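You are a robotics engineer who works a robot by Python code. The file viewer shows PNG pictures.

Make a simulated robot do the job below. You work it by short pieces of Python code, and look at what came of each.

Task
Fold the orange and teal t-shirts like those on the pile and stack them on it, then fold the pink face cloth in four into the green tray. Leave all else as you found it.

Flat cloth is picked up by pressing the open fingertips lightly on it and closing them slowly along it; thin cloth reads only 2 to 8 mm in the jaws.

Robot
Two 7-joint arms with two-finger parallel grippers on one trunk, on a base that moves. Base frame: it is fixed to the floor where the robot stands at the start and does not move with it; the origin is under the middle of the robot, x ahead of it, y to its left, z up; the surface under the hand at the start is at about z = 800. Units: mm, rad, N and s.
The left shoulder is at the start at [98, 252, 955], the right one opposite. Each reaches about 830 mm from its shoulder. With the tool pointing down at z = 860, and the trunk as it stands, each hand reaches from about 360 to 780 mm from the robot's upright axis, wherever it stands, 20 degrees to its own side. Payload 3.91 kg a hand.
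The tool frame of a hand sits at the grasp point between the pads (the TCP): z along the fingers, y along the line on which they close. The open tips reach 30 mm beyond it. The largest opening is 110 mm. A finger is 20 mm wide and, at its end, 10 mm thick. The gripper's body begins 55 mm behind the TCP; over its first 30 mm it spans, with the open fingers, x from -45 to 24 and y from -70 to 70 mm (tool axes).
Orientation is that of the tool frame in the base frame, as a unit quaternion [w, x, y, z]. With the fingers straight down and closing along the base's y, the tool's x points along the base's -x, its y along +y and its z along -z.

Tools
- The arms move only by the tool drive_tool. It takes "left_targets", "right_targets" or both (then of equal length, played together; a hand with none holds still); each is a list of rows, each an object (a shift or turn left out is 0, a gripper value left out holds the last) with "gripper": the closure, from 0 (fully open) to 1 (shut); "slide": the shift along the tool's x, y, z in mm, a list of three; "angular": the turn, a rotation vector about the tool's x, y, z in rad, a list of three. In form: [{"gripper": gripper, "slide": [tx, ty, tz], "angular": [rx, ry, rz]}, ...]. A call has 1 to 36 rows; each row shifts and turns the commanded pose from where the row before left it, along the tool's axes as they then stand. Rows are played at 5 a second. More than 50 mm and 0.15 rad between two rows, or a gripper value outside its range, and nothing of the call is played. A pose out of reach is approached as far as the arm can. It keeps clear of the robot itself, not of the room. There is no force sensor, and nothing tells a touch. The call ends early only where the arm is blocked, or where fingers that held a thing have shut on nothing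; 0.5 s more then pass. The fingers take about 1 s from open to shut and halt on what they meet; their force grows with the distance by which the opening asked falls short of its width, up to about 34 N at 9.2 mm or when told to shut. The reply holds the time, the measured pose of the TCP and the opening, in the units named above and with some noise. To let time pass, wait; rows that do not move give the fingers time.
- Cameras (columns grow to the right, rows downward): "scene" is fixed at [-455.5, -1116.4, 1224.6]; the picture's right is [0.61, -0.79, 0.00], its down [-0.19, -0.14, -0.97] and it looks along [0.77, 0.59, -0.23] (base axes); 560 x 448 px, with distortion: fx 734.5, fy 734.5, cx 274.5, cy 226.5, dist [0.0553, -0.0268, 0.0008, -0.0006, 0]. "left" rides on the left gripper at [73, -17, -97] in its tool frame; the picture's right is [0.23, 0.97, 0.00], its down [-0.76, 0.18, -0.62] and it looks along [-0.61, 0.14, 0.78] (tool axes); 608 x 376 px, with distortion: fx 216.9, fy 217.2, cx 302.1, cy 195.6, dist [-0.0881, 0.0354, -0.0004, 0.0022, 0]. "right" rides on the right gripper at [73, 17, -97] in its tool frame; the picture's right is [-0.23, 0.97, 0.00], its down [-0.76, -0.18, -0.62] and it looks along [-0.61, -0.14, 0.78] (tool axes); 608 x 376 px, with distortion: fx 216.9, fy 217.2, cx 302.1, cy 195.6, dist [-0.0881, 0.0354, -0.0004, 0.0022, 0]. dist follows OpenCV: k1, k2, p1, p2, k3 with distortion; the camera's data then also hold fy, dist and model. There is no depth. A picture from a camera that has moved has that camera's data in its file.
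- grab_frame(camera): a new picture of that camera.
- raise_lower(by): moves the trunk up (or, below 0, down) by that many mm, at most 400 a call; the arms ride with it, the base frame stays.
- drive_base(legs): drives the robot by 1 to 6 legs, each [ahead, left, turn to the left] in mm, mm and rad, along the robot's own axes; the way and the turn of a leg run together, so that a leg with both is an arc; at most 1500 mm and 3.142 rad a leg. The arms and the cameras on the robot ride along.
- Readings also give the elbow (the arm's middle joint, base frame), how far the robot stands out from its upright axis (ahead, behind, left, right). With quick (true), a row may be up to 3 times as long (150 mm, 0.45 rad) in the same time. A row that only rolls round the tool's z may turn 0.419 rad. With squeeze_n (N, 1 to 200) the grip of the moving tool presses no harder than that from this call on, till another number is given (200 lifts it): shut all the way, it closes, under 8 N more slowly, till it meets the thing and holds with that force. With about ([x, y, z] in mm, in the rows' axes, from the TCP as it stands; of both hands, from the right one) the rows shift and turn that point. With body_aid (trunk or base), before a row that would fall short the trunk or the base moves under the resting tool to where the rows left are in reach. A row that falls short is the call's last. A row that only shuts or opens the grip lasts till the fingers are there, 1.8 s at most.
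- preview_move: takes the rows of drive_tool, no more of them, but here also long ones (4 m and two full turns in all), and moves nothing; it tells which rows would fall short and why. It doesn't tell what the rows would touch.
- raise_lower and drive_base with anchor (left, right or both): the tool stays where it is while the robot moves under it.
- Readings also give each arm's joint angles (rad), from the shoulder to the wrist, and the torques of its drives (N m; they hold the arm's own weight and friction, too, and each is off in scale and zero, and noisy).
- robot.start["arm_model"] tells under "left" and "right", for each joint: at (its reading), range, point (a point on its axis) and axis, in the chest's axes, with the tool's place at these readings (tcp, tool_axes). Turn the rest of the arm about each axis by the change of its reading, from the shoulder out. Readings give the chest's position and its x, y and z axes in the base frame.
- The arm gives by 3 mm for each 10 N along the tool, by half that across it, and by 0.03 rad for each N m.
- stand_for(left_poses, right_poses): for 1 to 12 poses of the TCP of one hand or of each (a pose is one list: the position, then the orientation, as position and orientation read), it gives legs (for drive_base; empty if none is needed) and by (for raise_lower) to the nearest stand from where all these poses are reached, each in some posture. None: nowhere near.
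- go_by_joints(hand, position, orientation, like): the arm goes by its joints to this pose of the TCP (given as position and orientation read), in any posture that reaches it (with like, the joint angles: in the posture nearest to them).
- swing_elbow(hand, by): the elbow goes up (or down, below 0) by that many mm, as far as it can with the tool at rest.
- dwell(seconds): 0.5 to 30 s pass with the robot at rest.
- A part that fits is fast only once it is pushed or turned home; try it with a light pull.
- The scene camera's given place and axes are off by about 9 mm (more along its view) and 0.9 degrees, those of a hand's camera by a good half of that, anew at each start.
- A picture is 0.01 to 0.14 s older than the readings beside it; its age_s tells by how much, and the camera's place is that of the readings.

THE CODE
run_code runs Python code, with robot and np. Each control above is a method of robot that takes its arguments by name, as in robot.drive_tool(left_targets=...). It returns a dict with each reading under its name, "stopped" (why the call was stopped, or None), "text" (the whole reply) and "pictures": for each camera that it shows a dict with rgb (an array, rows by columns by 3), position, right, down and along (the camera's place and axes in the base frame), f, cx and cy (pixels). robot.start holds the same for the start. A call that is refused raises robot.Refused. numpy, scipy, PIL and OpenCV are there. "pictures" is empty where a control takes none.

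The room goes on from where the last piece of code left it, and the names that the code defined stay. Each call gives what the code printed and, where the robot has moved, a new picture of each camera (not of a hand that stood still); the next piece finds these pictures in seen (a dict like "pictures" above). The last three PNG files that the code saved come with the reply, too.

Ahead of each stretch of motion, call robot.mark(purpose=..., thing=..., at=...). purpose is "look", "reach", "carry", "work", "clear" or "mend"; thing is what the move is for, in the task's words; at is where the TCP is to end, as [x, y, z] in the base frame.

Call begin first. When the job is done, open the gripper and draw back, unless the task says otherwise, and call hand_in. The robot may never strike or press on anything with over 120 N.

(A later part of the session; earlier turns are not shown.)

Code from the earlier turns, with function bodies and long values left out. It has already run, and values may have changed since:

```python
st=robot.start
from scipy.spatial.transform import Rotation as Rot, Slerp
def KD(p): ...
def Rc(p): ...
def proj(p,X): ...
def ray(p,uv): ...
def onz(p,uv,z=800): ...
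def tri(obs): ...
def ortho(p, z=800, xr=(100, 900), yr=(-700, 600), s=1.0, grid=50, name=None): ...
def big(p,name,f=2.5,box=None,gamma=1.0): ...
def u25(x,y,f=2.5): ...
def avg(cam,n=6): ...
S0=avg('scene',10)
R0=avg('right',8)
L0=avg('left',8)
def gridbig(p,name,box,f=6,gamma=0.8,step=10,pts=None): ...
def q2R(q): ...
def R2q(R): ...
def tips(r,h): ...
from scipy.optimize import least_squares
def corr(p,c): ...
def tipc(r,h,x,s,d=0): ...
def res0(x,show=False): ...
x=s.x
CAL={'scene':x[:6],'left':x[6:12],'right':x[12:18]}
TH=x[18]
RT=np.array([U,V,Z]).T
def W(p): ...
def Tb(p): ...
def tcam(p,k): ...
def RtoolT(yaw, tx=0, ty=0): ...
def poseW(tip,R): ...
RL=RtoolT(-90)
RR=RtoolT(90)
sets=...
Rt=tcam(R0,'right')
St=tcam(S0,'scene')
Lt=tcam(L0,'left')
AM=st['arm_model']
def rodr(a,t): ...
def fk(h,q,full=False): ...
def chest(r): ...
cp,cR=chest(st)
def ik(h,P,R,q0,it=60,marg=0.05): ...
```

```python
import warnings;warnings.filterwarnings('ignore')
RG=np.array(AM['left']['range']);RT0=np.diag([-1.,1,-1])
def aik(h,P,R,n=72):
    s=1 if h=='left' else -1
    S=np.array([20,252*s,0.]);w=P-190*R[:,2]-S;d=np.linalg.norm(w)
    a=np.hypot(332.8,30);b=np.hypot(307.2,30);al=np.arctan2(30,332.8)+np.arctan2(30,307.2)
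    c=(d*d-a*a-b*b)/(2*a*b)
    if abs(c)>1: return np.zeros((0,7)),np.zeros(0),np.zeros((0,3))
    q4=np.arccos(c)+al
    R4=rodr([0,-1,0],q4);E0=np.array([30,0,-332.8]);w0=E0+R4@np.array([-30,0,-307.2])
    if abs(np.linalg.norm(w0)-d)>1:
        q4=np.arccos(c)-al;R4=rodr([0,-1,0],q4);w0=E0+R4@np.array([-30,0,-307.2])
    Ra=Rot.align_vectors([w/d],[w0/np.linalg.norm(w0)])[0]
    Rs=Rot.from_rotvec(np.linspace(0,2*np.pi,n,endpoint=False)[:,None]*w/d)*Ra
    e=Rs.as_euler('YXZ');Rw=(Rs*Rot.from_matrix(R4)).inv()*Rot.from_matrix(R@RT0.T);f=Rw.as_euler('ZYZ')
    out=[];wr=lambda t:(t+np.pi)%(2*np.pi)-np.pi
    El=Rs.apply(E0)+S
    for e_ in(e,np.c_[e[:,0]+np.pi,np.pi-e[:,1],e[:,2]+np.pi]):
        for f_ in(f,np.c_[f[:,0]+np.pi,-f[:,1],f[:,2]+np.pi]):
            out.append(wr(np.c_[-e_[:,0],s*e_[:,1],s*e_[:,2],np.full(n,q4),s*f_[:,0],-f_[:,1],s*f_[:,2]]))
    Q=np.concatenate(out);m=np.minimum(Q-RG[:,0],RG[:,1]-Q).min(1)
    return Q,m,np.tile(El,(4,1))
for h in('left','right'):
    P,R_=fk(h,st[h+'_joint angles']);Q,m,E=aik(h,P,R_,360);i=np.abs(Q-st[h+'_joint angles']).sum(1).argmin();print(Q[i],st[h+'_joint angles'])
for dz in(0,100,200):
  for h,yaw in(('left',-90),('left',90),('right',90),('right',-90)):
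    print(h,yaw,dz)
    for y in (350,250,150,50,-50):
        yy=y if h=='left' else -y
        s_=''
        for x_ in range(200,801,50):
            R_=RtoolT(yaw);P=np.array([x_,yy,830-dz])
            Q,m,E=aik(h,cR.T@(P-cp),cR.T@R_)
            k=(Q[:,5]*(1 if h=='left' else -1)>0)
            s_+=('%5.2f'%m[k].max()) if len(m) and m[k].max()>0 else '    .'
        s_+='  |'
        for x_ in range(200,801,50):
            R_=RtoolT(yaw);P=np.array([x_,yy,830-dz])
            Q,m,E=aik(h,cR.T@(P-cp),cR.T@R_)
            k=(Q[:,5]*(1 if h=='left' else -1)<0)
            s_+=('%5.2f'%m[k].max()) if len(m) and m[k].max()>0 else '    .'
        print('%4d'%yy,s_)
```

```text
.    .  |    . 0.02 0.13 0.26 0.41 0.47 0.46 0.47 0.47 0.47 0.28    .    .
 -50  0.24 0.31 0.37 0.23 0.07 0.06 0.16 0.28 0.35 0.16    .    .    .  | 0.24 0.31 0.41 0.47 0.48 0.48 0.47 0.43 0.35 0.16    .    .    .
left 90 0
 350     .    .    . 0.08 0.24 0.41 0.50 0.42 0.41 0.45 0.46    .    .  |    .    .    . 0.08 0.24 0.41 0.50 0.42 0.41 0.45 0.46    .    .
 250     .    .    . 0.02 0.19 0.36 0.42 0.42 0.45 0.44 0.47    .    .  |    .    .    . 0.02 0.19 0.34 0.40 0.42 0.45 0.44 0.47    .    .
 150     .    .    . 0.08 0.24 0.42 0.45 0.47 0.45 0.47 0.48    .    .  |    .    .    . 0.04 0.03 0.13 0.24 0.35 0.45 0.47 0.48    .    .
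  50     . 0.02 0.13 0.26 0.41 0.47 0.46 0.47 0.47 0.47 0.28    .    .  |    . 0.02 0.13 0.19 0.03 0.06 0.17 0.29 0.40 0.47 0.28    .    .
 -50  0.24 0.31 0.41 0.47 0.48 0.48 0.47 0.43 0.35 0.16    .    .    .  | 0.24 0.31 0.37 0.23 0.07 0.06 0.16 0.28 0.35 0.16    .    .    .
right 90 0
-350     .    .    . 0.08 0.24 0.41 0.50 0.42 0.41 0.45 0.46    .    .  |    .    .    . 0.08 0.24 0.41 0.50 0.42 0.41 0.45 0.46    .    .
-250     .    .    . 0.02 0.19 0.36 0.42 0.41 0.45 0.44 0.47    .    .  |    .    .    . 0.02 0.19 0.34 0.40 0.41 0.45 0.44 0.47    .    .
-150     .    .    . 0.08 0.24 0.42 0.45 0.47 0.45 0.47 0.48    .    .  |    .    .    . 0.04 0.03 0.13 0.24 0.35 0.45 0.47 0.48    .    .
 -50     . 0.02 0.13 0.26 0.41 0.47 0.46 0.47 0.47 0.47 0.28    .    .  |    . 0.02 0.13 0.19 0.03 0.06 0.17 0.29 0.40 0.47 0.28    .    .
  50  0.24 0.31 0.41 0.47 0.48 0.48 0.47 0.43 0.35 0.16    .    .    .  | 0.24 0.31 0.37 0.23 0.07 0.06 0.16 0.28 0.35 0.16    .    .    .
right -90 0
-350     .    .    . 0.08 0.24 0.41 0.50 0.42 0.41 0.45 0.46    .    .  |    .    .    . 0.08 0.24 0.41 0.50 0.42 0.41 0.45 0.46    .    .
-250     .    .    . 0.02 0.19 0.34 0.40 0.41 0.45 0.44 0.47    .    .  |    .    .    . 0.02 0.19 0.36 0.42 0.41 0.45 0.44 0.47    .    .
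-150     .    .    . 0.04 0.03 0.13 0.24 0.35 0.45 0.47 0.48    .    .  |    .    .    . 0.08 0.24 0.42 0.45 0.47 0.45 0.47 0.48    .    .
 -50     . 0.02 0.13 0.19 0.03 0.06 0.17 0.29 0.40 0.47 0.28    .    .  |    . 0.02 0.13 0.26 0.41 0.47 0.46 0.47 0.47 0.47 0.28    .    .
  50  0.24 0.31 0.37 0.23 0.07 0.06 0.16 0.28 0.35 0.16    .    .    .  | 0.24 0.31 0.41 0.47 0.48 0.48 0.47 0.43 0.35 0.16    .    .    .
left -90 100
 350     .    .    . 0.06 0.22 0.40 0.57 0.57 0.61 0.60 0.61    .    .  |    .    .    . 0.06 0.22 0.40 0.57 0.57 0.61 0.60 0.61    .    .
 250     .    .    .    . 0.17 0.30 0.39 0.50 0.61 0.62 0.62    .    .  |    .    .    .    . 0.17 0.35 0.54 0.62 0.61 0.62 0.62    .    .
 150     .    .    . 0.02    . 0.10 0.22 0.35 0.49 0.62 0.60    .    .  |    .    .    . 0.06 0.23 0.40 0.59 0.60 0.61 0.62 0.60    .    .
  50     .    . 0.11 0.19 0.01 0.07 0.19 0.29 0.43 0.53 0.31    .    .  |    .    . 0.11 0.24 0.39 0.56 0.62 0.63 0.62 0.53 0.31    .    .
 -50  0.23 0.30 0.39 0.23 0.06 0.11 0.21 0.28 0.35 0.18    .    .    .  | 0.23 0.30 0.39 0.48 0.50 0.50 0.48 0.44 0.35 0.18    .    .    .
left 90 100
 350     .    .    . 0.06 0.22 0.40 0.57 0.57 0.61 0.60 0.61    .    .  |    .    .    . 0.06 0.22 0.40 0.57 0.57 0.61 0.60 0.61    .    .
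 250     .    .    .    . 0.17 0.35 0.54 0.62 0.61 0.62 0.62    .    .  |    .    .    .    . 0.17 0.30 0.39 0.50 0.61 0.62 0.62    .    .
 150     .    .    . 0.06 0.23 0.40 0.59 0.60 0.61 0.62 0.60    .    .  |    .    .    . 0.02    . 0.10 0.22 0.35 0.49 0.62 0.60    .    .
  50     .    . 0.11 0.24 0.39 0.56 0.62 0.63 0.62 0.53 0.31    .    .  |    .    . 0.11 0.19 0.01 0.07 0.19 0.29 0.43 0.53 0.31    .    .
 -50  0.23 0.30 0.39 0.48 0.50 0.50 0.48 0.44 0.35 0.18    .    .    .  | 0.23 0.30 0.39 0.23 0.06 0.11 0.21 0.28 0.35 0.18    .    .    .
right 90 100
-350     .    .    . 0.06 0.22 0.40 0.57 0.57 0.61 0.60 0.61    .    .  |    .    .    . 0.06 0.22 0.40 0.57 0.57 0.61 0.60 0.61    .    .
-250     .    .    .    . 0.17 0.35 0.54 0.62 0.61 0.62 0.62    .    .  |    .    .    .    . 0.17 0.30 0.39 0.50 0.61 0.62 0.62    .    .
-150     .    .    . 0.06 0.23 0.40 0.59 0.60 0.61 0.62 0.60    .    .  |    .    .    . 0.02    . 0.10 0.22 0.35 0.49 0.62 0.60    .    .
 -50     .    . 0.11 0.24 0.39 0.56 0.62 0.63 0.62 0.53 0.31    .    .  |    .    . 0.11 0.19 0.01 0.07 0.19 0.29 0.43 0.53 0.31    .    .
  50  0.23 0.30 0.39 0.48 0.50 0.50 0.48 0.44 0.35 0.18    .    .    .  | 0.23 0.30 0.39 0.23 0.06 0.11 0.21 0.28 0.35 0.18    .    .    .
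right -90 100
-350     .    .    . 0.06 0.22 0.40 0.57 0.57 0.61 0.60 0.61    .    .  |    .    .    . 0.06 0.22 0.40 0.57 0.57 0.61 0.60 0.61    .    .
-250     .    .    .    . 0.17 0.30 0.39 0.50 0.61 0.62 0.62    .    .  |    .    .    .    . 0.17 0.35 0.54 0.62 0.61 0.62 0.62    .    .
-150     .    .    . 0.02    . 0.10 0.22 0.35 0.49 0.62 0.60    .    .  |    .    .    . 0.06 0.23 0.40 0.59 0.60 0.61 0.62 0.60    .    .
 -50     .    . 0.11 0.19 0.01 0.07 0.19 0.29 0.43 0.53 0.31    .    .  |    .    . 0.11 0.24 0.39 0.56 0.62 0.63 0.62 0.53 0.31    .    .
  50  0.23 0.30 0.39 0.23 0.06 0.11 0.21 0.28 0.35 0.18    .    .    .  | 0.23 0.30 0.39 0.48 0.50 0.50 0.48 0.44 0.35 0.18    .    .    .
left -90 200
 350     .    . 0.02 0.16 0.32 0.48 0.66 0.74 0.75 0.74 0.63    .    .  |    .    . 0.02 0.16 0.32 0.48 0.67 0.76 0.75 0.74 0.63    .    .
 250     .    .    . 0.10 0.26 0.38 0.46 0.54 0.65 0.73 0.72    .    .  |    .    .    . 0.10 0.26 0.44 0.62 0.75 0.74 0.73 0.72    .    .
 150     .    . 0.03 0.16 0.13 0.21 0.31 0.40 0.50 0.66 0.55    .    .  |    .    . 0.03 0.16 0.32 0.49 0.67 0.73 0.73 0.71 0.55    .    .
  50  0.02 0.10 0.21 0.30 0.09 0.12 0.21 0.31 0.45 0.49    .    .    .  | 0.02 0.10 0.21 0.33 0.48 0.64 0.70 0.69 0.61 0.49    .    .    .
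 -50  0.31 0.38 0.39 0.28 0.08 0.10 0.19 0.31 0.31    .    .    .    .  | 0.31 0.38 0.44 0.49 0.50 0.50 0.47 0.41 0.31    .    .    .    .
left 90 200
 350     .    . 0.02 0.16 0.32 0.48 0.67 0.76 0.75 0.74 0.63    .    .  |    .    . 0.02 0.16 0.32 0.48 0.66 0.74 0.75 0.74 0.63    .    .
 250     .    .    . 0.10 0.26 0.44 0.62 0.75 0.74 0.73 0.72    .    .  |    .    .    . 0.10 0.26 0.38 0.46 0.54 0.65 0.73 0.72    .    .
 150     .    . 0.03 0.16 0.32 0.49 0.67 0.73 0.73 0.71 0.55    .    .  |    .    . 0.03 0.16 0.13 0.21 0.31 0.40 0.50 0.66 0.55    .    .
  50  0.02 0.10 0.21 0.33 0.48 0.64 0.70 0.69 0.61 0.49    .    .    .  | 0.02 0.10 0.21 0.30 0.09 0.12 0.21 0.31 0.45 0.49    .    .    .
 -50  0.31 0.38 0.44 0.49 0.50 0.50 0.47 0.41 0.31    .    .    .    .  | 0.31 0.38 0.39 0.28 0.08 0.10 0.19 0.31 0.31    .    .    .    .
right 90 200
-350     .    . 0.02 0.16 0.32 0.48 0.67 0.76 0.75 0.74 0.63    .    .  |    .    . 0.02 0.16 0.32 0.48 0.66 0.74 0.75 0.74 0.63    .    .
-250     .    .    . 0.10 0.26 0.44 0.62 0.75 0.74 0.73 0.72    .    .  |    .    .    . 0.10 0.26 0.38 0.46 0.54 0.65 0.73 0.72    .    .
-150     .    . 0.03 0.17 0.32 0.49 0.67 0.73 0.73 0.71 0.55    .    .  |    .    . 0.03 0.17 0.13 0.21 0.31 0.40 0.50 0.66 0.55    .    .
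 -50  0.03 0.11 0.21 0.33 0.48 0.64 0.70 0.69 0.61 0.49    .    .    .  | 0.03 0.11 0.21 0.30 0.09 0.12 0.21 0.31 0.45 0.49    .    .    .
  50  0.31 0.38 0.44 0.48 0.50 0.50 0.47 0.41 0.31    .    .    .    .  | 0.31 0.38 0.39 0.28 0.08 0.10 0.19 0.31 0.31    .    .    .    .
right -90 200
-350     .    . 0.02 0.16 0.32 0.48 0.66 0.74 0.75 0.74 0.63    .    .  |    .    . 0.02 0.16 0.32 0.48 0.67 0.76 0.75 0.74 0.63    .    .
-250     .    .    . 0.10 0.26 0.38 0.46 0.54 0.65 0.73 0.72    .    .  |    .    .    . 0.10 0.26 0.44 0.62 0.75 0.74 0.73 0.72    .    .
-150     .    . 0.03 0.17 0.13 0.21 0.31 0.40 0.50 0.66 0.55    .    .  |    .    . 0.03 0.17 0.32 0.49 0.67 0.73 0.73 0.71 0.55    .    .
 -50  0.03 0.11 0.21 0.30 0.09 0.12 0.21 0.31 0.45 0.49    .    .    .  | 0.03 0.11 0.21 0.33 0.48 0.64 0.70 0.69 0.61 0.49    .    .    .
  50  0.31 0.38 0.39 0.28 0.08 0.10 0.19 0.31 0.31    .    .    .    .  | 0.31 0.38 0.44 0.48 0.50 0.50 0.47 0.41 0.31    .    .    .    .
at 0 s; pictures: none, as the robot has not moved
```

```python
LAST=dict(st)
CMD={};GR={'left':0.0,'right':0.0}
def meas(h,r=None):
    r=r or LAST;R=RT.T@q2R(r[h+'_orientation']);return Tb(r[h+'_position'])+30*R[:,2],R
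def sync(hs=('left','right')):
    for h in hs: CMD[h]=meas(h)
sync()
def g_of(w): return float(np.clip(1-w/110.,0,1))
def rows_from(h,poses):
    tp,Rp=CMD[h];Pp=tp-30*Rp[:,2];rows=[]
    for tip,R,g in poses:
        P=np.array(tip,float)-30*R[:,2]
        row={'slide':[float(a) for a in Rp.T@(P-Pp)],'angular':[float(a) for a in Rot.from_matrix(Rp.T@R).as_rotvec()]}
        if g is not None: row['gripper']=float(np.clip(g,0,1))
        rows.append(row);Pp,Rp=P,R
    return rows
from scipy.interpolate import PchipInterpolator
def curve(h,wps,start=None):
    # wps: list of (tip,R or None,g or None); smooth curve through them, parameter 0..len(wps)
    t0,R0_=start or CMD[h];Ps=[t0];Rs=[R0_];Gs=[GR[h]]
    for tip,R,g in wps:
        Ps.append(Ps[-1] if tip is None else np.array(tip,float));Rs.append(Rs[-1] if R is None else R);Gs.append(Gs[-1] if g is None else g)
    return np.array(Ps),Rot.from_matrix(np.array(Rs)),np.array(Gs)
def plan(L=None,R=None,v=40,w=0.13,ease=True,nmin=1):
    cs={h:curve(h,x_) for h,x_ in(('left',L),('right',R)) if x_}
    n=len(next(iter(cs.values()))[0])-1
    vs=np.broadcast_to(v,(n,)).astype(float)
    d=np.zeros(n)
    for Ps,Rs,Gs in cs.values():
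        assert len(Ps)==n+1
        d=np.maximum(d,np.linalg.norm(np.diff(Ps,axis=0),axis=1)/vs)
        d=np.maximum(d,(Rs[:-1].inv()*Rs[1:]).magnitude()/w)
    d=np.maximum(d,0.3);T=np.r_[0,np.cumsum(d)]
    N=max(nmin,int(np.ceil(T[-1]+(1 if ease else 0))))
    while True:
        if ease and N>=4:
            wt=np.ones(N);wt[0]=wt[-1]=0.5;ts=np.cumsum(wt)/wt.sum()*T[-1]
        else: ts=np.arange(1,N+1)/N*T[-1]
        ts=np.minimum(ts,T[-1]);out={};ok=True
        for h,(Ps,Rs,Gs) in cs.items():
            p=PchipInterpolator(T,Ps)(ts) if n>1 else Ps[0]+np.outer(ts/T[-1],Ps[1]-Ps[0])
            r=Slerp(T,Rs)(ts).as_matrix();g=np.interp(ts,T,Gs)
            out[h]=list(zip(p,r,g))
            for row in rows_from(h,out[h]):
                if np.linalg.norm(row['slide'])>49.5 or np.linalg.norm(row['angular'])>0.148: ok=False
        if ok: return out
        N+=1
def show(r):
    s=f"t={r.get('clock')} stopped={r['stopped']}"
    for h in('left','right'):
        t,R=meas(h,r);e=t-CMD[h][0];a=Rot.from_matrix(CMD[h][1].T@R).magnitude()
        s+=f"\n {h}: tip {t.round(1)} err {e.round(1)} ang {a:.3f} w {r[h+'_gripper_width']} q {np.round(r[h+'_joint angles'],2)} tq {np.round(r[h+'_joint torques'],1)}"
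    print(s)
def prev(pl):
    kw={h+'_targets':rows_from(h,p) for h,p in pl.items()}
    if max(len(x_) for x_ in kw.values())>36:
        kw={h+'_targets':rows_from(h,p[::-1][::2][::-1]) for h,p in pl.items()}
    r=robot.preview_move(**kw);print('preview:',r['text']);return r
HIST=[]
def run(pl,quiet=False,**kw):
    global LAST
    N=len(next(iter(pl.values())));k=int(np.ceil(N/36));b=np.linspace(0,N,k+1).round().astype(int)
    for i in range(k):
        a={h+'_targets':rows_from(h,p[b[i]:b[i+1]]) for h,p in pl.items()}
        r=robot.drive_tool(**a,**kw);LAST=r;HIST.append(r)
        for h,p in pl.items():
            CMD[h]=(np.array(p[b[i+1]-1][0]),p[b[i+1]-1][1])
            if p[b[i+1]-1][2] is not None: GR[h]=float(p[b[i+1]-1][2])
        if r['stopped']:
            print('STOPPED',r['text']);show(r);sync(tuple(pl));return r
    if not quiet: show(r)
    return r
def mark(purpose,thing,tip,R=None):
    R=RtoolT(0) if R is None else R
    robot.mark(purpose=purpose,thing=thing,at=[float(a) for a in W(np.array(tip,float)-30*R[:,2])])
def base():
    x_,y_,hd=LAST['robot x, y, heading'];p=Tb([x_,y_,0]);return p[0],p[1],hd-TH
print(base())
yw=np.degrees(-TH)
pl=plan(L=[(Tb([400,135,1020]),RtoolT(90+yw),g_of(44))],R=[(Tb([425,-178,1000]),RtoolT(90+yw),g_of(44))])
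r=prev(pl);print(len(pl['left']))
```

```text
(np.float64(-2.877542215264901), np.float64(2.553380269244745), np.float64(0.352116391779885))
preview: every row is in reach
14
at 0 s; pictures: scene
```

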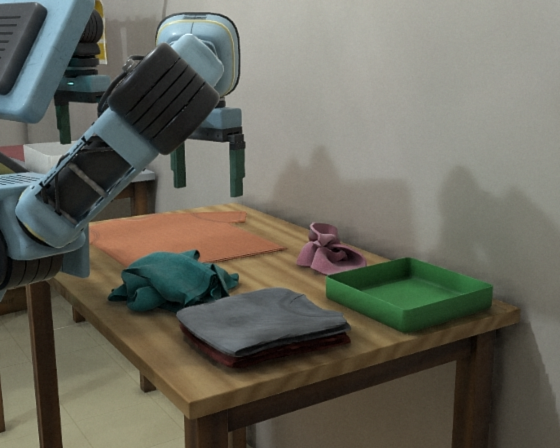

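```python
mark('reach','orange t-shirt',Tb([400,135,1020]))
r=run(pl)
print(r['text'])
R1=avg('right',4);L1=avg('left',4);S1=avg('scene',4);r1=r
big(R1,'a.png',gamma=0.7);big(L1,'b.png',gamma=0.7)
```

```text
t=3.5 stopped=None
 left: tip [ 326.9  266.7 1019.7] err [-0.4  0.  -0.3] ang 0.008 w 43.2 q [ 2.88  0.6  -1.43  1.86 -0.89  1.86 -0.16] tq [14.4 -2.1  5.6 -5.4 -0.1  0.  -0. ]
 right: tip [ 460.5  -17.8 1000.4] err [ 0.1 -0.   0.4] ang 0.002 w 43.9 q [ 0.12  2.48  1.13  1.88  2.38 -1.6  -0.52] tq [11.2  3.2  4.6 -4.6  0.1 -0.1  0.2]
clock: 3.5
left_position: [399.6, 135.3, 1049.7]
left_orientation: [0.001, 0.71, -0.705, 0.002]
left_gripper_width: 43.2
left_joint angles: [2.883, 0.604, -1.433, 1.864, -0.892, 1.859, -0.164]
left_joint torques: [14.38, -2.13, 5.58, -5.41, -0.08, 0.03, -0.01]
left_elbow: [327.1, 417.1, 1134.0]
right_position: [425.0, -178.1, 1030.4]
right_orientation: [0.001, -0.707, 0.708, 0.0]
right_gripper_width: 43.9
right_joint angles: [0.12, 2.485, 1.129, 1.876, 2.375, -1.604, -0.52]
right_joint torques: [11.18, 3.23, 4.59, -4.61, 0.09, -0.07, 0.18]
right_elbow: [254.0, -433.0, 1188.0]
left joints allow a turn about the tool's z of: [2.967, -3.142]
right joints allow a turn about the tool's z of: [3.491, -2.793]
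trunk travel left (down, up): [-213.0, 301.0]
robot x, y, heading: [-1.8, 3.4, -0.006]
stands out: [480.0, 320.0, 480.0, 510.0]
chest position: [81.9, 0.1, 967.7]
chest axes: [[0.7863, 0.0, -0.6178], [0.0, 1.0, 0.0], [0.6178, 0.0, 0.7863]]
at 3 s; pictures: scene, right, left, a.png, b.png
```

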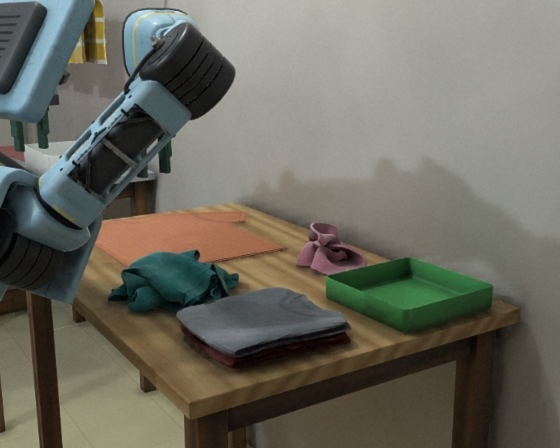

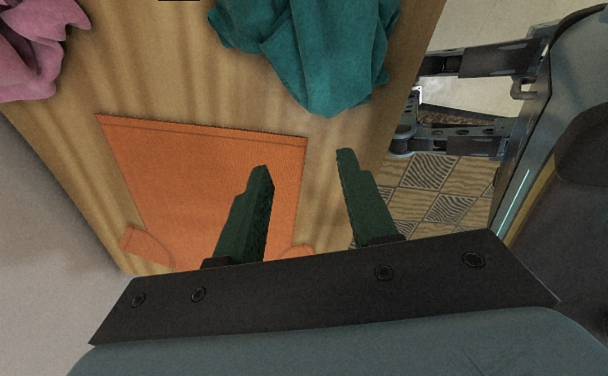

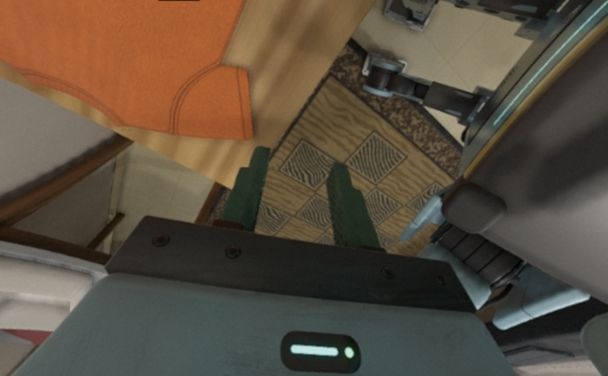

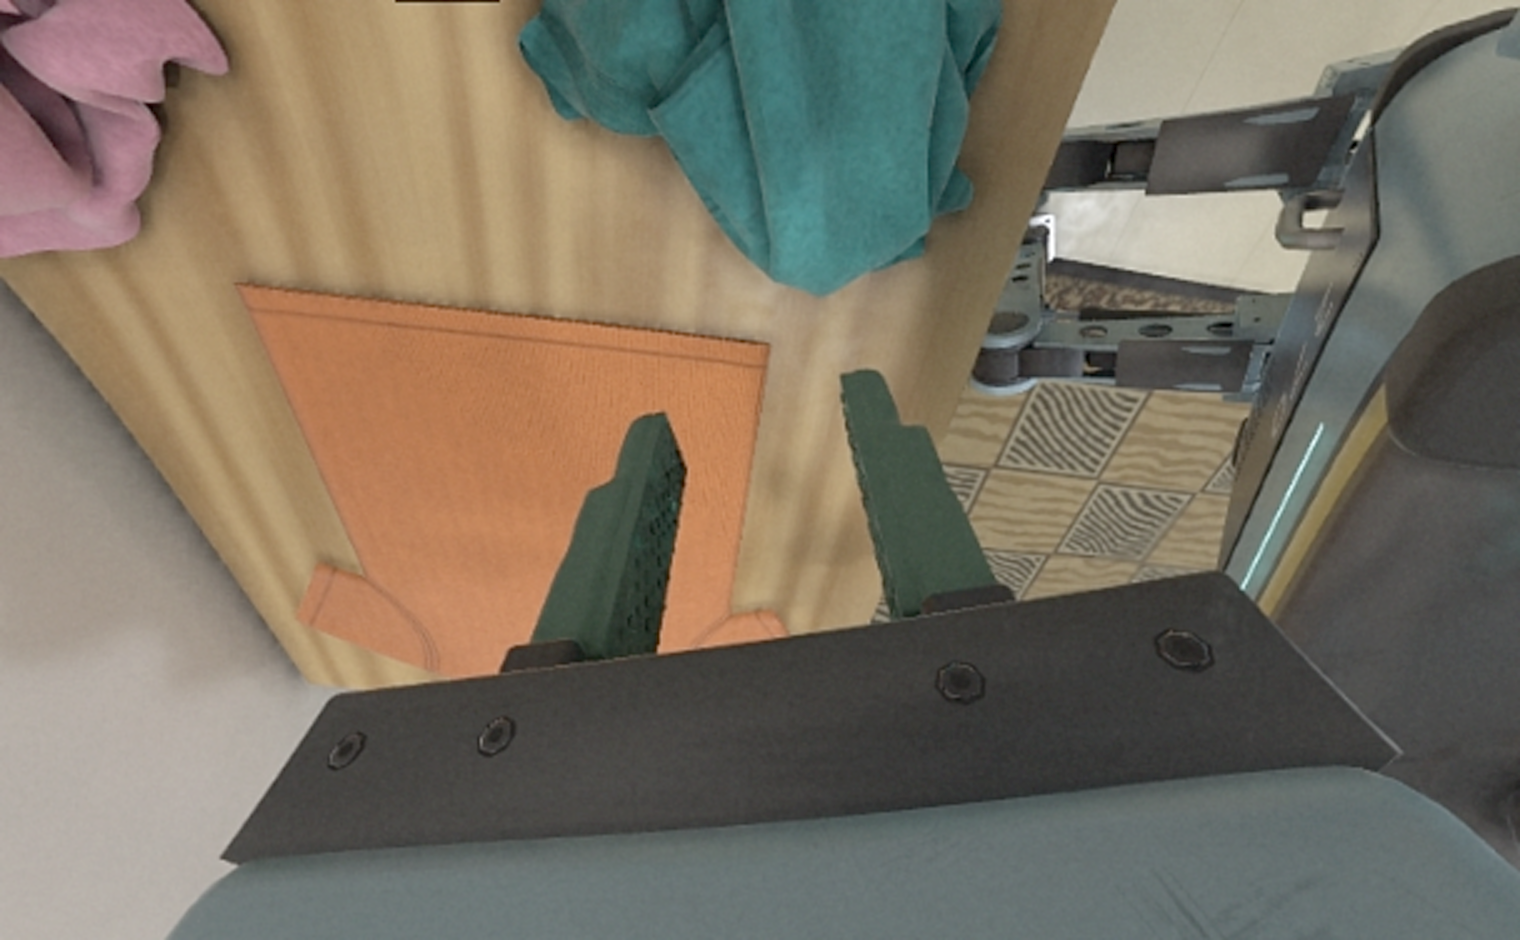

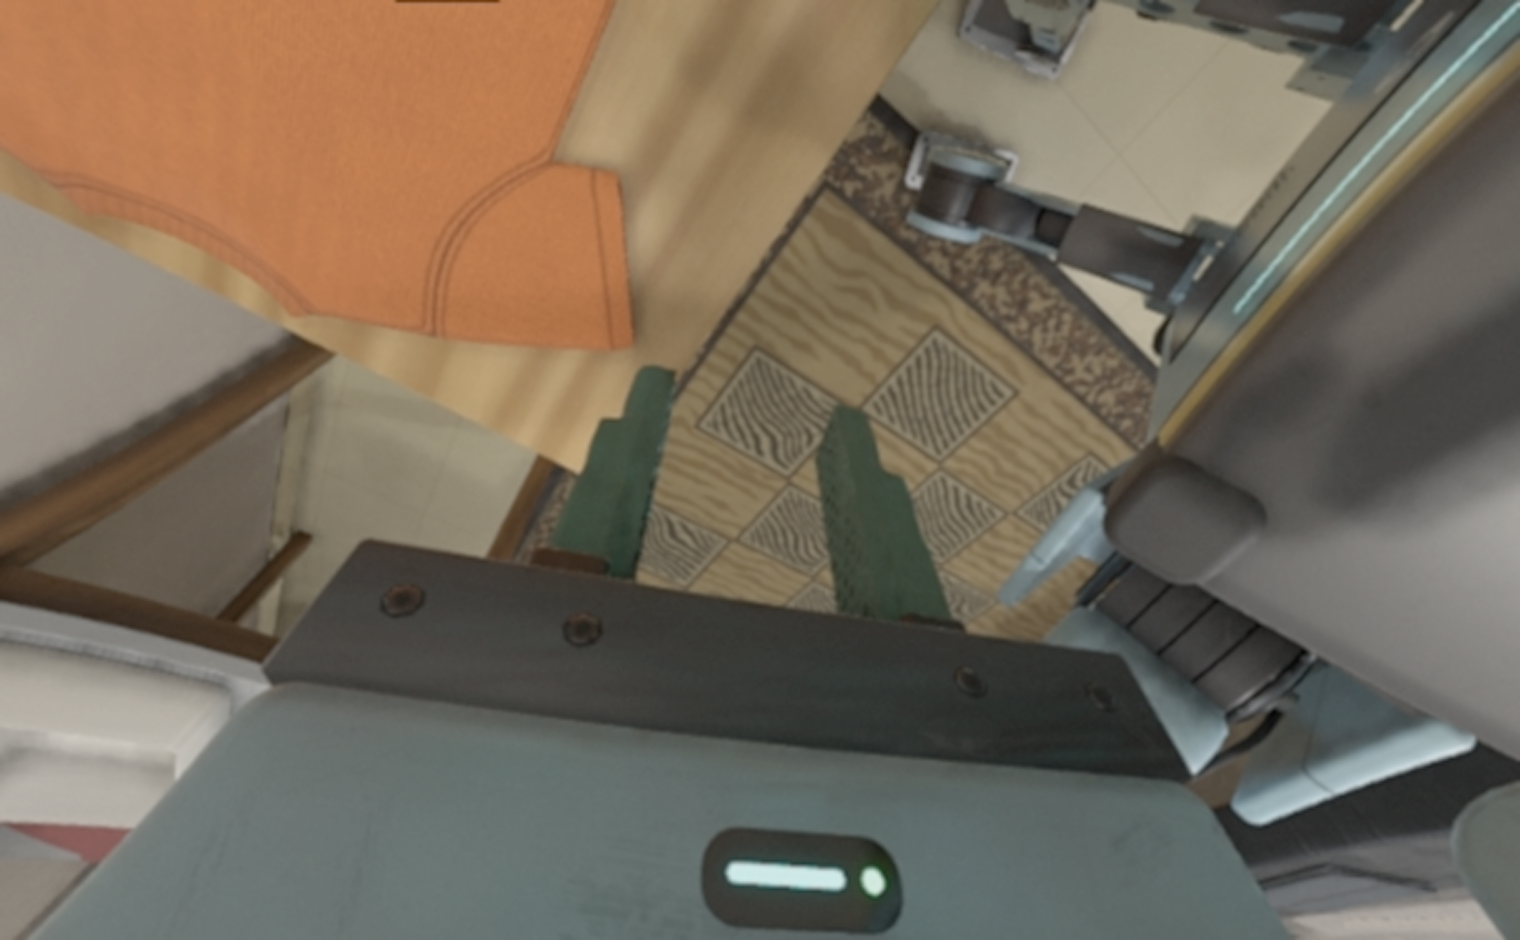

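```python
Rc1=corr(R1,CAL['right']);Lc1=corr(L1,CAL['left'])
print('knee',tri([(Rc1,u25(1005,355)),(Lc1,u25(945,195))]))
print('hip',tri([(Rc1,u25(1250,370)),(Lc1,u25(1190,275))]))
print('light',tri([(Rc1,u25(1320,427)),(Lc1,u25(1510,10))]), tri([(Rc1,u25(1243,588)),(Lc1,u25(1238,310))]))
gridbig(R1,'a.png',(80,95,340,285),f=5.5,gamma=0.8)
gridbig(L1,'b.png',(0,0,350,200),f=4.2,gamma=0.8)
gridbig(S1,'c.png',(0,100,200,240),f=6,pts=proj(corr(S1,CAL['scene']),np.r_[tips(r1,'left'),tips(r1,'right')]))
```

```text
knee (array([152.93 , 124.427, 429.79 ]), [6.3, 6.3])
hip (array([-60.534, 110.273, 595.954]), [1.7, 1.7])
light (array([125.455, -23.716, 860.707]), [1.4, 1.4]) (array([143.904,  92.217, 880.536]), [1.4, 1.4])
at 3 s; pictures: a.png, b.png, c.png
```

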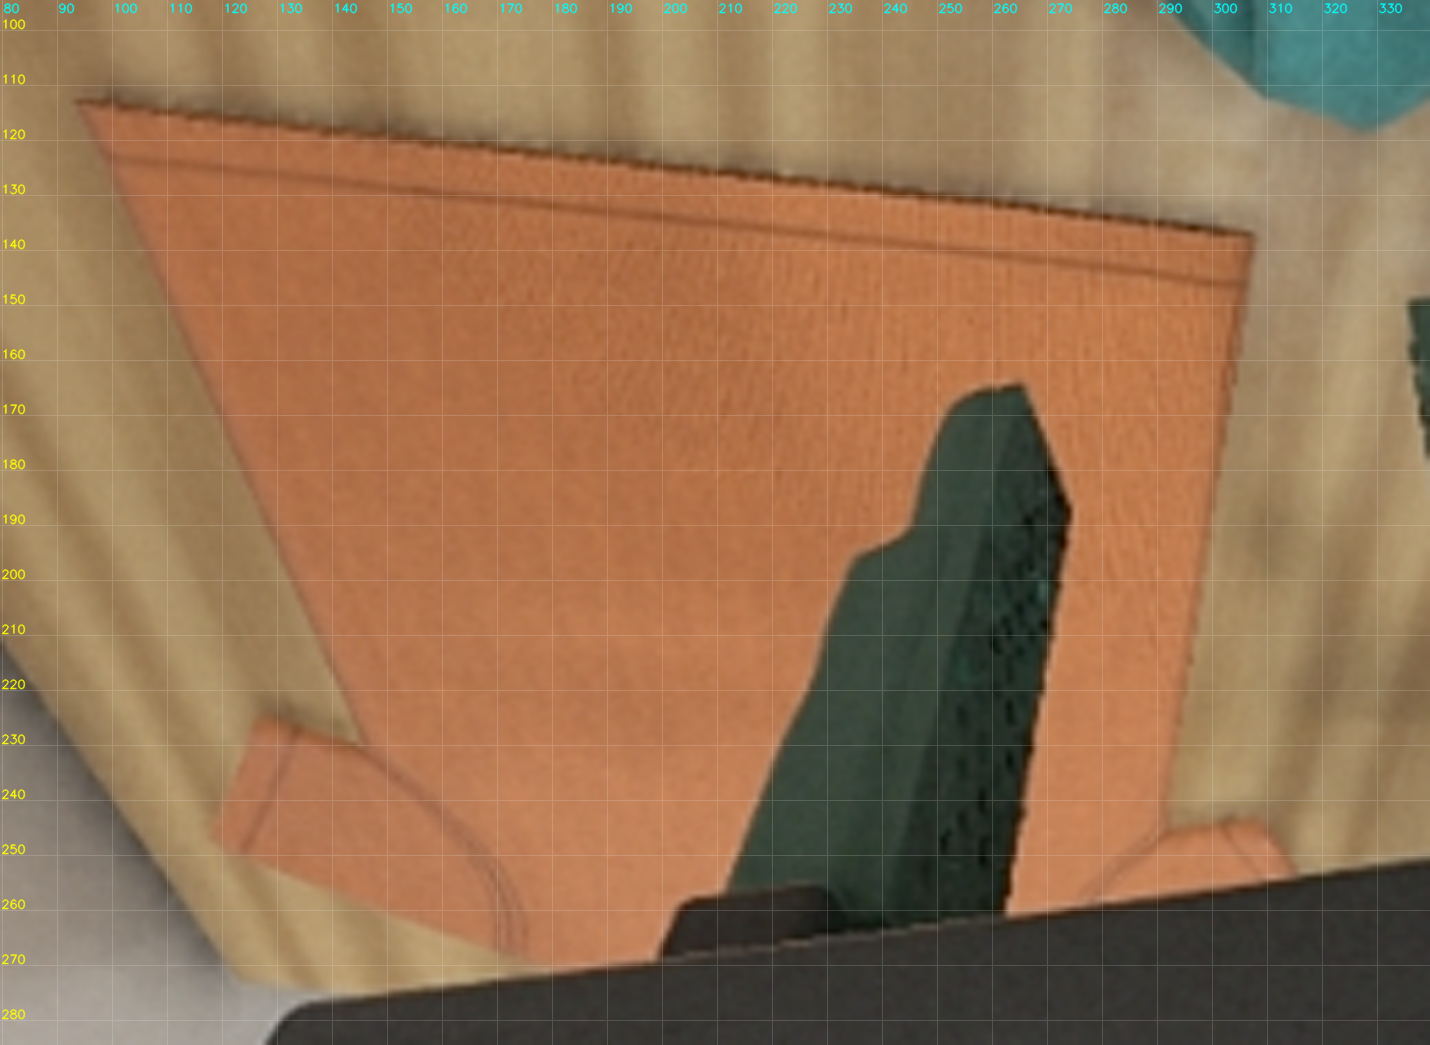

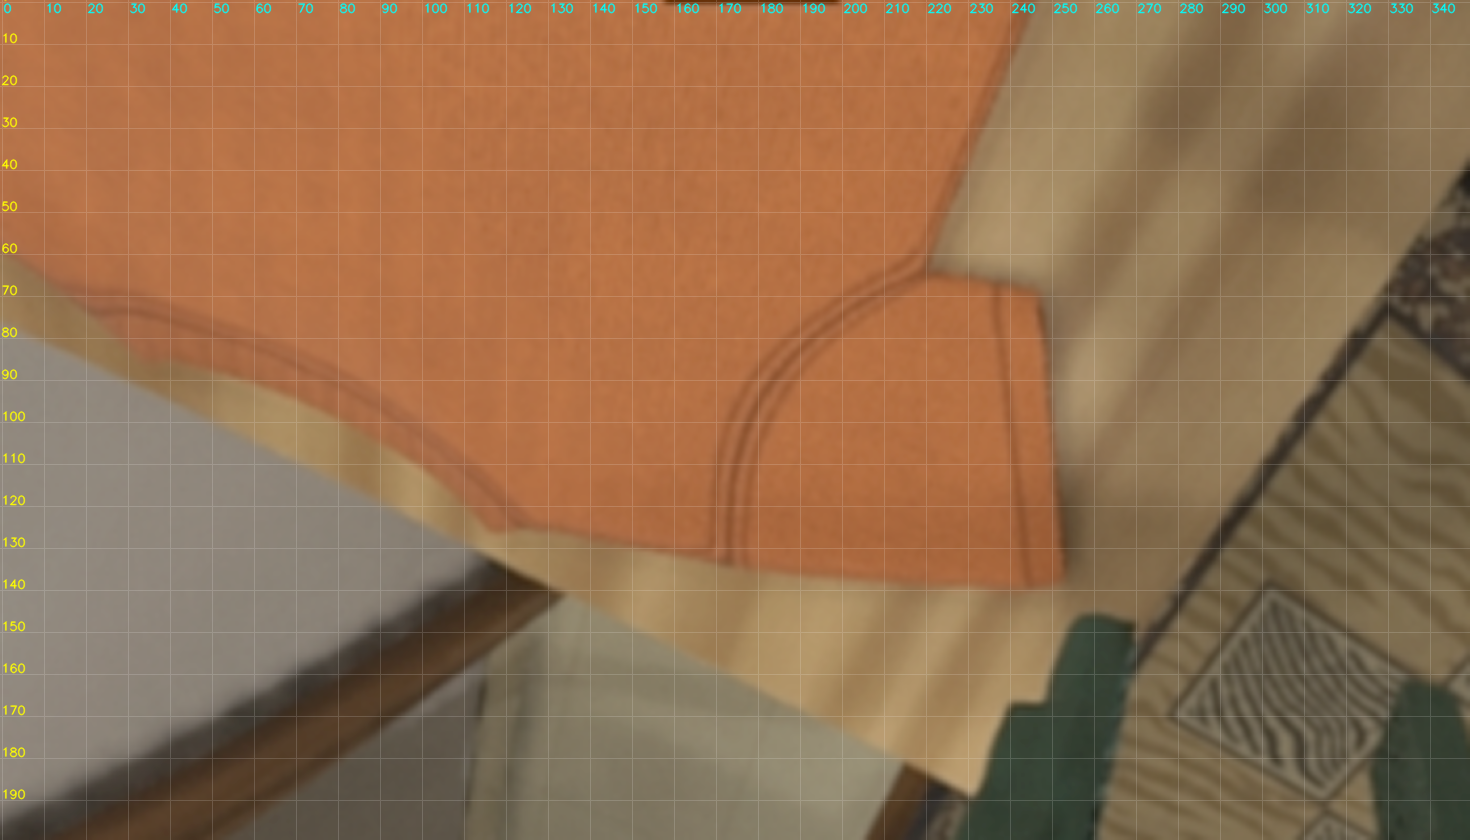

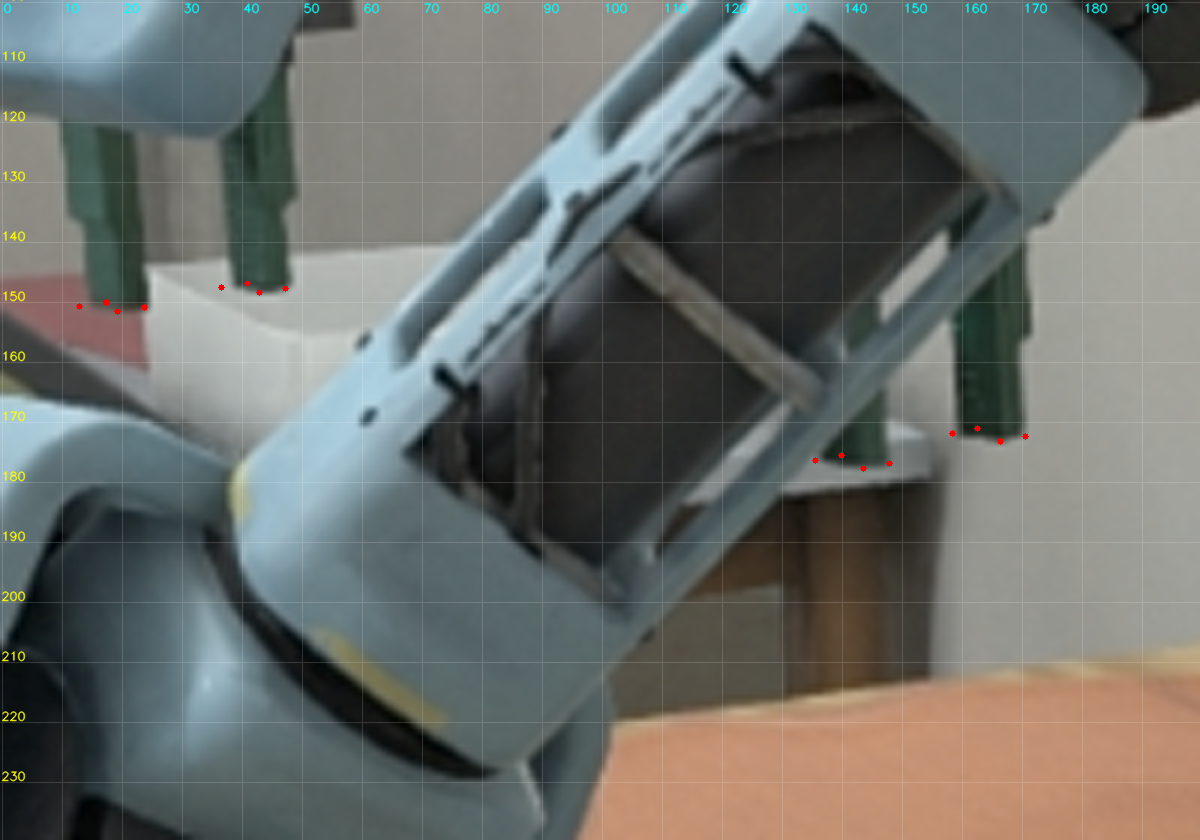

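```python
names=['hemN','hemF','slNo','slNi','pitN','slFo','slFi','pitF','colN','colF','shN','shF']
obs=[('L0','hemN',(216.5,68.5)),('R0','hemN',(462,93)),('R1','hemN',(307.6,137)),('R1','hemF',(93.5,112.8)),('S0','hemF',(287,247.7)),
('L0','slNo',(414,137)),('L1','slNo',(253,138.7)),('L0','slNi',(357,134.5)),('L1','slNi',(247,68)),('R1','slNi',(308.5,243)),
('L0','pitN',(350,154.5)),('L1','pitN',(220.5,64)),('R1','pitN',(291.7,245.5)),
('R1','slFo',(117.3,247)),('S0','slFo',(246,211.3)),('R1','slFi',(126.3,224.5)),('S0','slFi',(244.5,221.5)),('R1','pitF',(145.5,230)),('S0','pitF',(227.5,222.7)),
('L1','colN',(116,126.3)),('L1','colF',(34,86)),('L1','shN',(173.5,134.6)),('R1','shF',(173,268.5)),('S0','shF',(190,213))]
PV={'L0':(L0,'left'),'R0':(R0,'right'),'S0':(S0,'scene'),'L1':(L1,'left'),'R1':(R1,'right')}
def res1(y):
    x=y[:39];P=y[39:39+24].reshape(-1,2);dv=y[63:].reshape(2,6)
    r=list(res0(x));z=x[23]
    C={'scene':x[:6],'left':x[6:12],'right':x[12:18]}
    cams={k:corr(p,C[c]+(dv[0] if k=='L1' else dv[1] if k=='R1' else 0)) for k,(p,c) in PV.items()}
    for v_,n,uv in obs: r.extend((proj(cams[v_],np.r_[P[names.index(n)],z+3])-uv)/0.8)
    th,u0,u1,v0,v1=x[18:23];U_=np.array([np.cos(th),np.sin(th),0]);V_=np.array([-np.sin(th),np.cos(th),0])
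    r.extend((proj(cams['R1'],u1*U_+v1*V_+[0,0,z])-(122.5,272.5))/1.2)
    for k,uv,ax_,val in(('L1',(0,77.5),V_,v1),('L1',(231,189.5),V_,v1),('L1',u25(935,0),U_,u0),('L1',(271,158),U_,u0),('R1',u25(1115,0),U_,u0),('R1',u25(950,420),U_,u0),('R1',(80,211),U_,u1)):
        r.append((onz(cams[k],uv,z)@ax_-val)/2)
    r.extend((proj(cams['L1'],tipc(r1,'left',9,-1))-(269.5,147.7))/1);r.extend((proj(cams['R1'],tipc(r1,'right',9,-1))-(265.5,164))/1);r.extend((proj(cams['R1'],tipc(r1,'right',-9,-1))-(274.5,187))/1)
    for d in dv: r.extend(d[:3]/1.5);r.extend(d[3:]/0.004)
    return np.array(r)
P_=[onz(corr(PV[[o for o in obs if o[1]==n][0][0]][0],CAL[PV[[o for o in obs if o[1]==n][0][0]][1]]),[o for o in obs if o[1]==n][0][2],802)[:2] for n in names]
y0=np.r_[x,np.ravel(P_),np.zeros(12)]
s=least_squares(res1,y0,loss='soft_l1',x_scale=np.r_[[1,1,1,.002,.002,.002]*3,.002,np.ones(44),[1,1,1,.002,.002,.002]*2]);y=s.x
print(y[:18].reshape(3,6));print(y[18:24]);print(y[63:].reshape(2,6));print(s.fun[81:].round(1))
CAL={'scene':y[:6],'left':y[6:12],'right':y[12:18]};ZT=y[23]
OP={n:Tb(np.r_[y[39+2*i:41+2*i],ZT+3]) for i,n in enumerate(names)}
for n in OP: print(n,OP[n].round(1))
```

```text
[[-0.606 -6.54   9.227  0.015 -0.001 -0.004]
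 [-0.616 -0.606 -4.87   0.007 -0.016  0.004]
 [ 0.58  -0.48   3.545 -0.014  0.003  0.008]]
[  -0.355  312.978  906.446 -451.797  496.913  800.206]
[[ 0.402 -0.003  0.301 -0.002  0.002  0.001]
 [-0.391  0.481 -0.398 -0.003 -0.002  0.001]]
[ 0.   0.3  0.5 -0.3 -0.1  0.5 -0.2 -0.2  0.1 -0.2  0.6  0.7  0.2  0.  -0.7 -0.5 -0.   0.1  0.8 -0.3 -0.9  0.2 -0.9 -0.9 -0.   0.3 -0.1 -0.1  0.2 -0.   0.5
 -0.1  0.  -0.1  0.2  0.   0.1  0.1  0.2 -0.  -0.   0.  -0.  -0.  -0.   0.3 -0.1  0.2 -0.5  0.2  0.1 -0.   0.4  0.2 -3.2  0.4  0.5 -0.   0.7  0.2  0.   0.6
 -0.8 -0.3  0.3 -0.   0.2 -0.6  0.6  0.2 -0.3  0.3 -0.3 -0.6 -0.5  0.2]
hemN [444.6  38.9 803.2]
hemF [774.7  41.3 803.2]
slNo [350.6 372.8 803.2]
slNi [406.9 282.8 803.2]
pitN [442.  298.9 803.2]
slFo [869.5 376.7 803.2]
slFi [814.5 288.8 803.2]
pitF [774.9 300.2 803.2]
colN [556.5 483.6 803.2]
colF [660.1 483.5 803.2]
shN [468.5 443.1 803.2]
shF [746.7 444.9 803.2]
at 3 s; pictures: none, as the robot has not moved
```

```python
def goto_base(u,v,hd=0.0,**kw):
    global LAST
    bu,bv,bh=base();d=np.array([u-bu,v-bv]);dth=hd-bh;m=bh+dth/2
    loc=np.array([[np.cos(m),np.sin(m)],[-np.sin(m),np.cos(m)]])@d/np.sinc(dth/2/np.pi)
    r=robot.drive_base(legs=[[float(loc[0]),float(loc[1]),float(dth)]],**kw);LAST=r;HIST.append(r);sync();show(r);print('base',np.round(base(),3));return r
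mark('reach','orange t-shirt',(450,400,1020))
r=goto_base(50,265,0.003)
print(r['text'])
def look(cams=('left','right','scene'),n=3):
    return {k:tcam(avg(k,n),k) for k in cams}
C=look()
ortho(C['right'],z=803,xr=(280,960),yr=(-100,560),s=1.4,name='a.png');ortho(C['left'],z=803,xr=(280,960),yr=(-100,560),s=1.4,name='b.png');
```

```text
t=6.3 stopped=None
 left: tip [ 449.9  402.6 1020. ] err [0. 0. 0.] ang 0.000 w 43.2 q [ 2.88  0.6  -1.43  1.86 -0.89  1.86 -0.17] tq [14.2 -1.5  5.7 -5.3 -0.1  0.1  0. ]
 right: tip [ 479.5   89.8 1000.2] err [0. 0. 0.] ang 0.000 w 43.9 q [ 0.12  2.48  1.13  1.88  2.38 -1.6  -0.52] tq [11.   3.9  4.9 -4.8  0.1 -0.   0.2]
base [ 55.066 265.121   0.012]
clock: 6.3
left_position: [562.4, 219.4, 1050.0]
left_orientation: [0.0, -0.577, 0.817, -0.001]
left_gripper_width: 43.2
left_joint angles: [2.882, 0.604, -1.433, 1.862, -0.892, 1.859, -0.166]
left_joint torques: [14.18, -1.54, 5.71, -5.28, -0.11, 0.09, 0.03]
left_elbow: [590.1, 509.1, 1134.1]
right_position: [480.5, -84.0, 1030.2]
right_orientation: [0.001, -0.574, 0.819, 0.0]
right_gripper_width: 43.9
right_joint angles: [0.12, 2.485, 1.129, 1.876, 2.375, -1.604, -0.518]
right_joint torques: [11.05, 3.92, 4.91, -4.79, 0.09, -0.03, 0.16]
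right_elbow: [234.0, -266.0, 1188.1]
trunk travel left (down, up): [-214.0, 300.0]
robot x, y, heading: [144.5, 229.0, -0.346]
stands out: [480.0, 320.0, 480.0, 510.0]
chest position: [217.8, 199.7, 967.8]
chest axes: [[0.7403, -0.2656, -0.6176], [0.3381, 0.9411, 0.0005], [0.5811, -0.2092, 0.7865]]
at 6 s; pictures: scene, right, left, a.png, b.png
```

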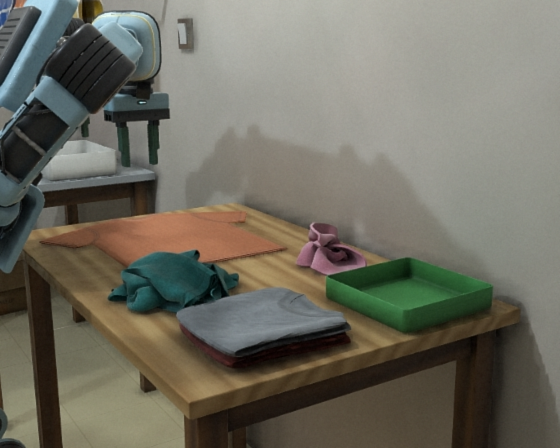

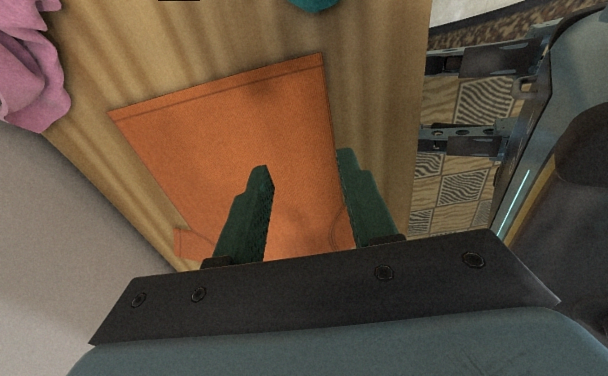

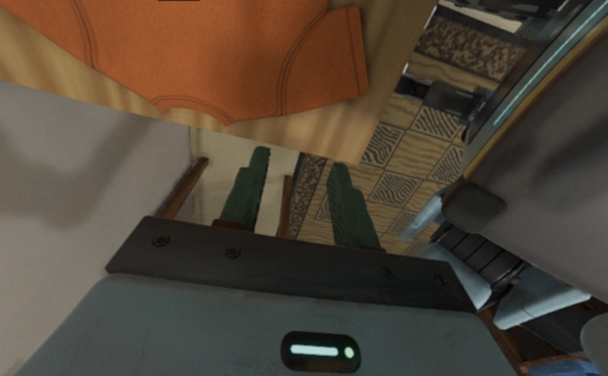

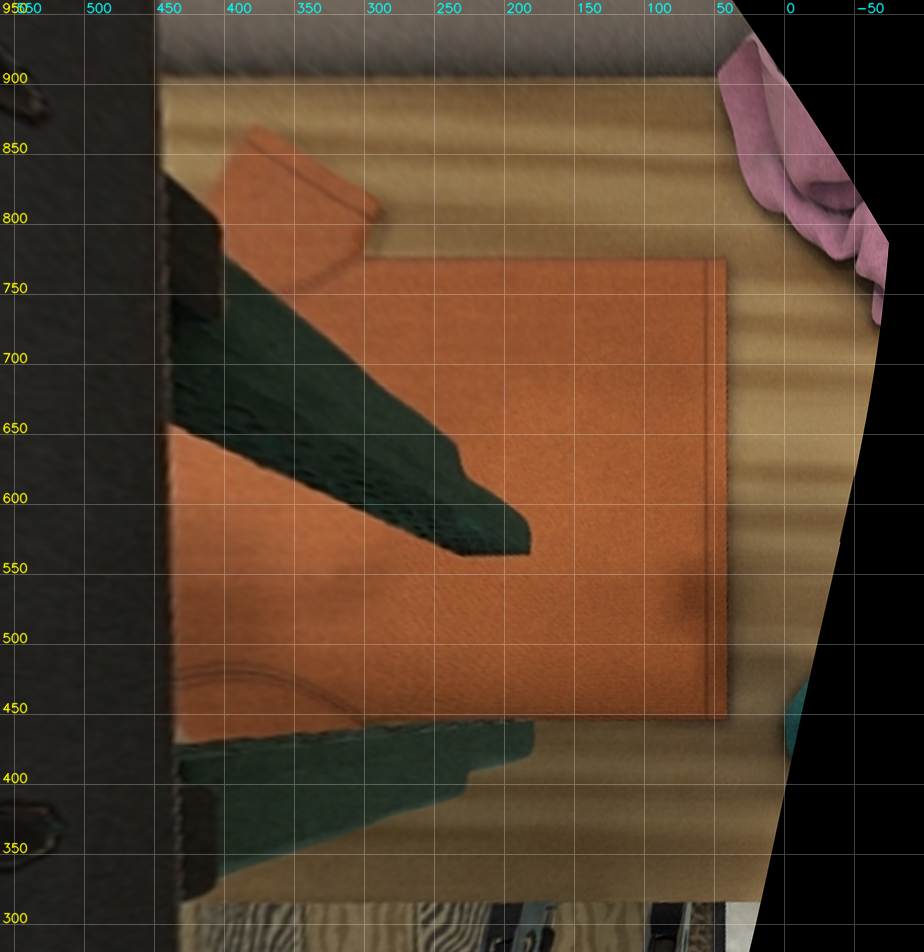

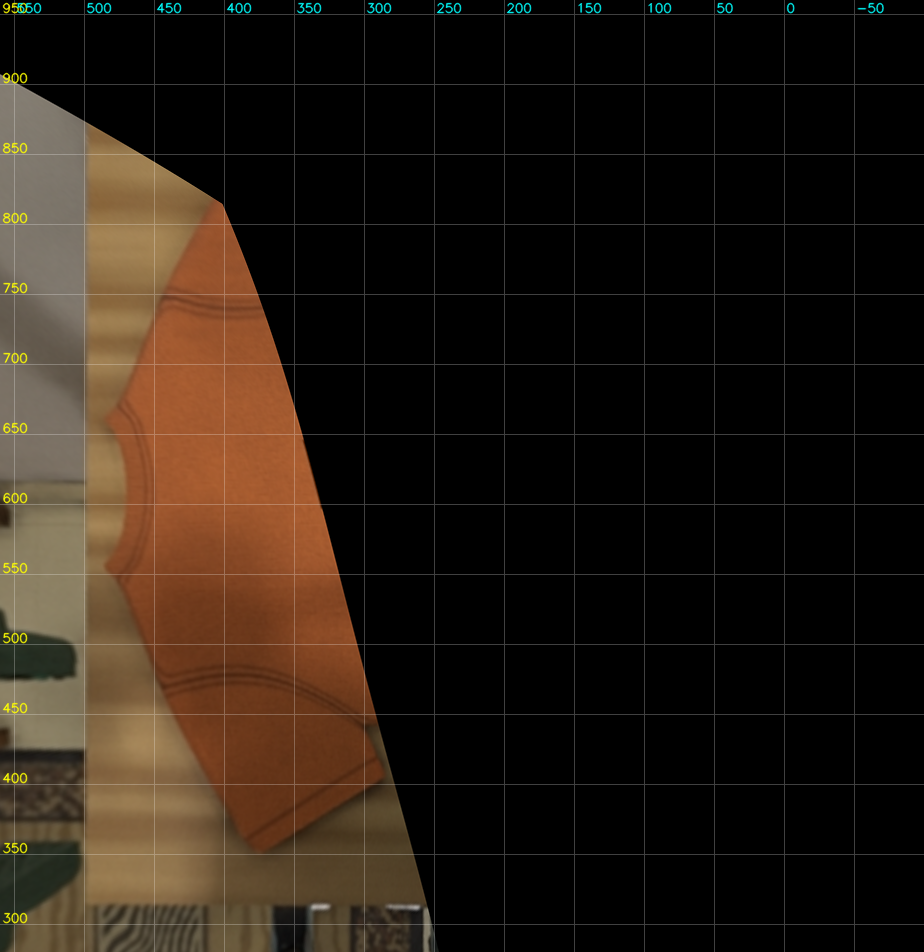

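```python
R90=RtoolT(90)
pl=plan(L=[((392,374,900),R90,g_of(38)),((381,371,809),R90,g_of(38))],R=[((471,64,895),R90,g_of(32)),((470,62,809),R90,g_of(32))],v=[40,30])
p_=prev(pl)
if 'every row' in p_['text']:
    mark('reach','orange t-shirt',(381,371,803))
    r=run(pl)
    C=look()
    big(C['left'],'a.png',f=3.5,box=(130,20,480,270));big(C['right'],'b.png',f=3.5,box=(130,20,480,270));big(C['scene'],'c.png',f=5,box=(0,170,260,320))
```

```text
preview: every row is in reach
t=8.4 stopped=None
 left: tip [381.8 371.1 809.1] err [0.8 0.1 0.1] ang 0.002 w 40.0 q [ 2.5   0.57 -1.53  2.41 -1.28  1.53  0.25] tq [14.6 -0.5  6.  -3.3  0.   0.1  0. ]
 right: tip [470.   63.  809.1] err [-0.   1.   0.1] ang 0.003 w 32.8 q [-0.09  2.37  0.89  2.26  1.99 -1.21 -0.35] tq [11.8  4.8  5.7 -2.9  0.1 -0.1  0.1]
at 8 s; pictures: scene, right, left, a.png, b.png, c.png
```

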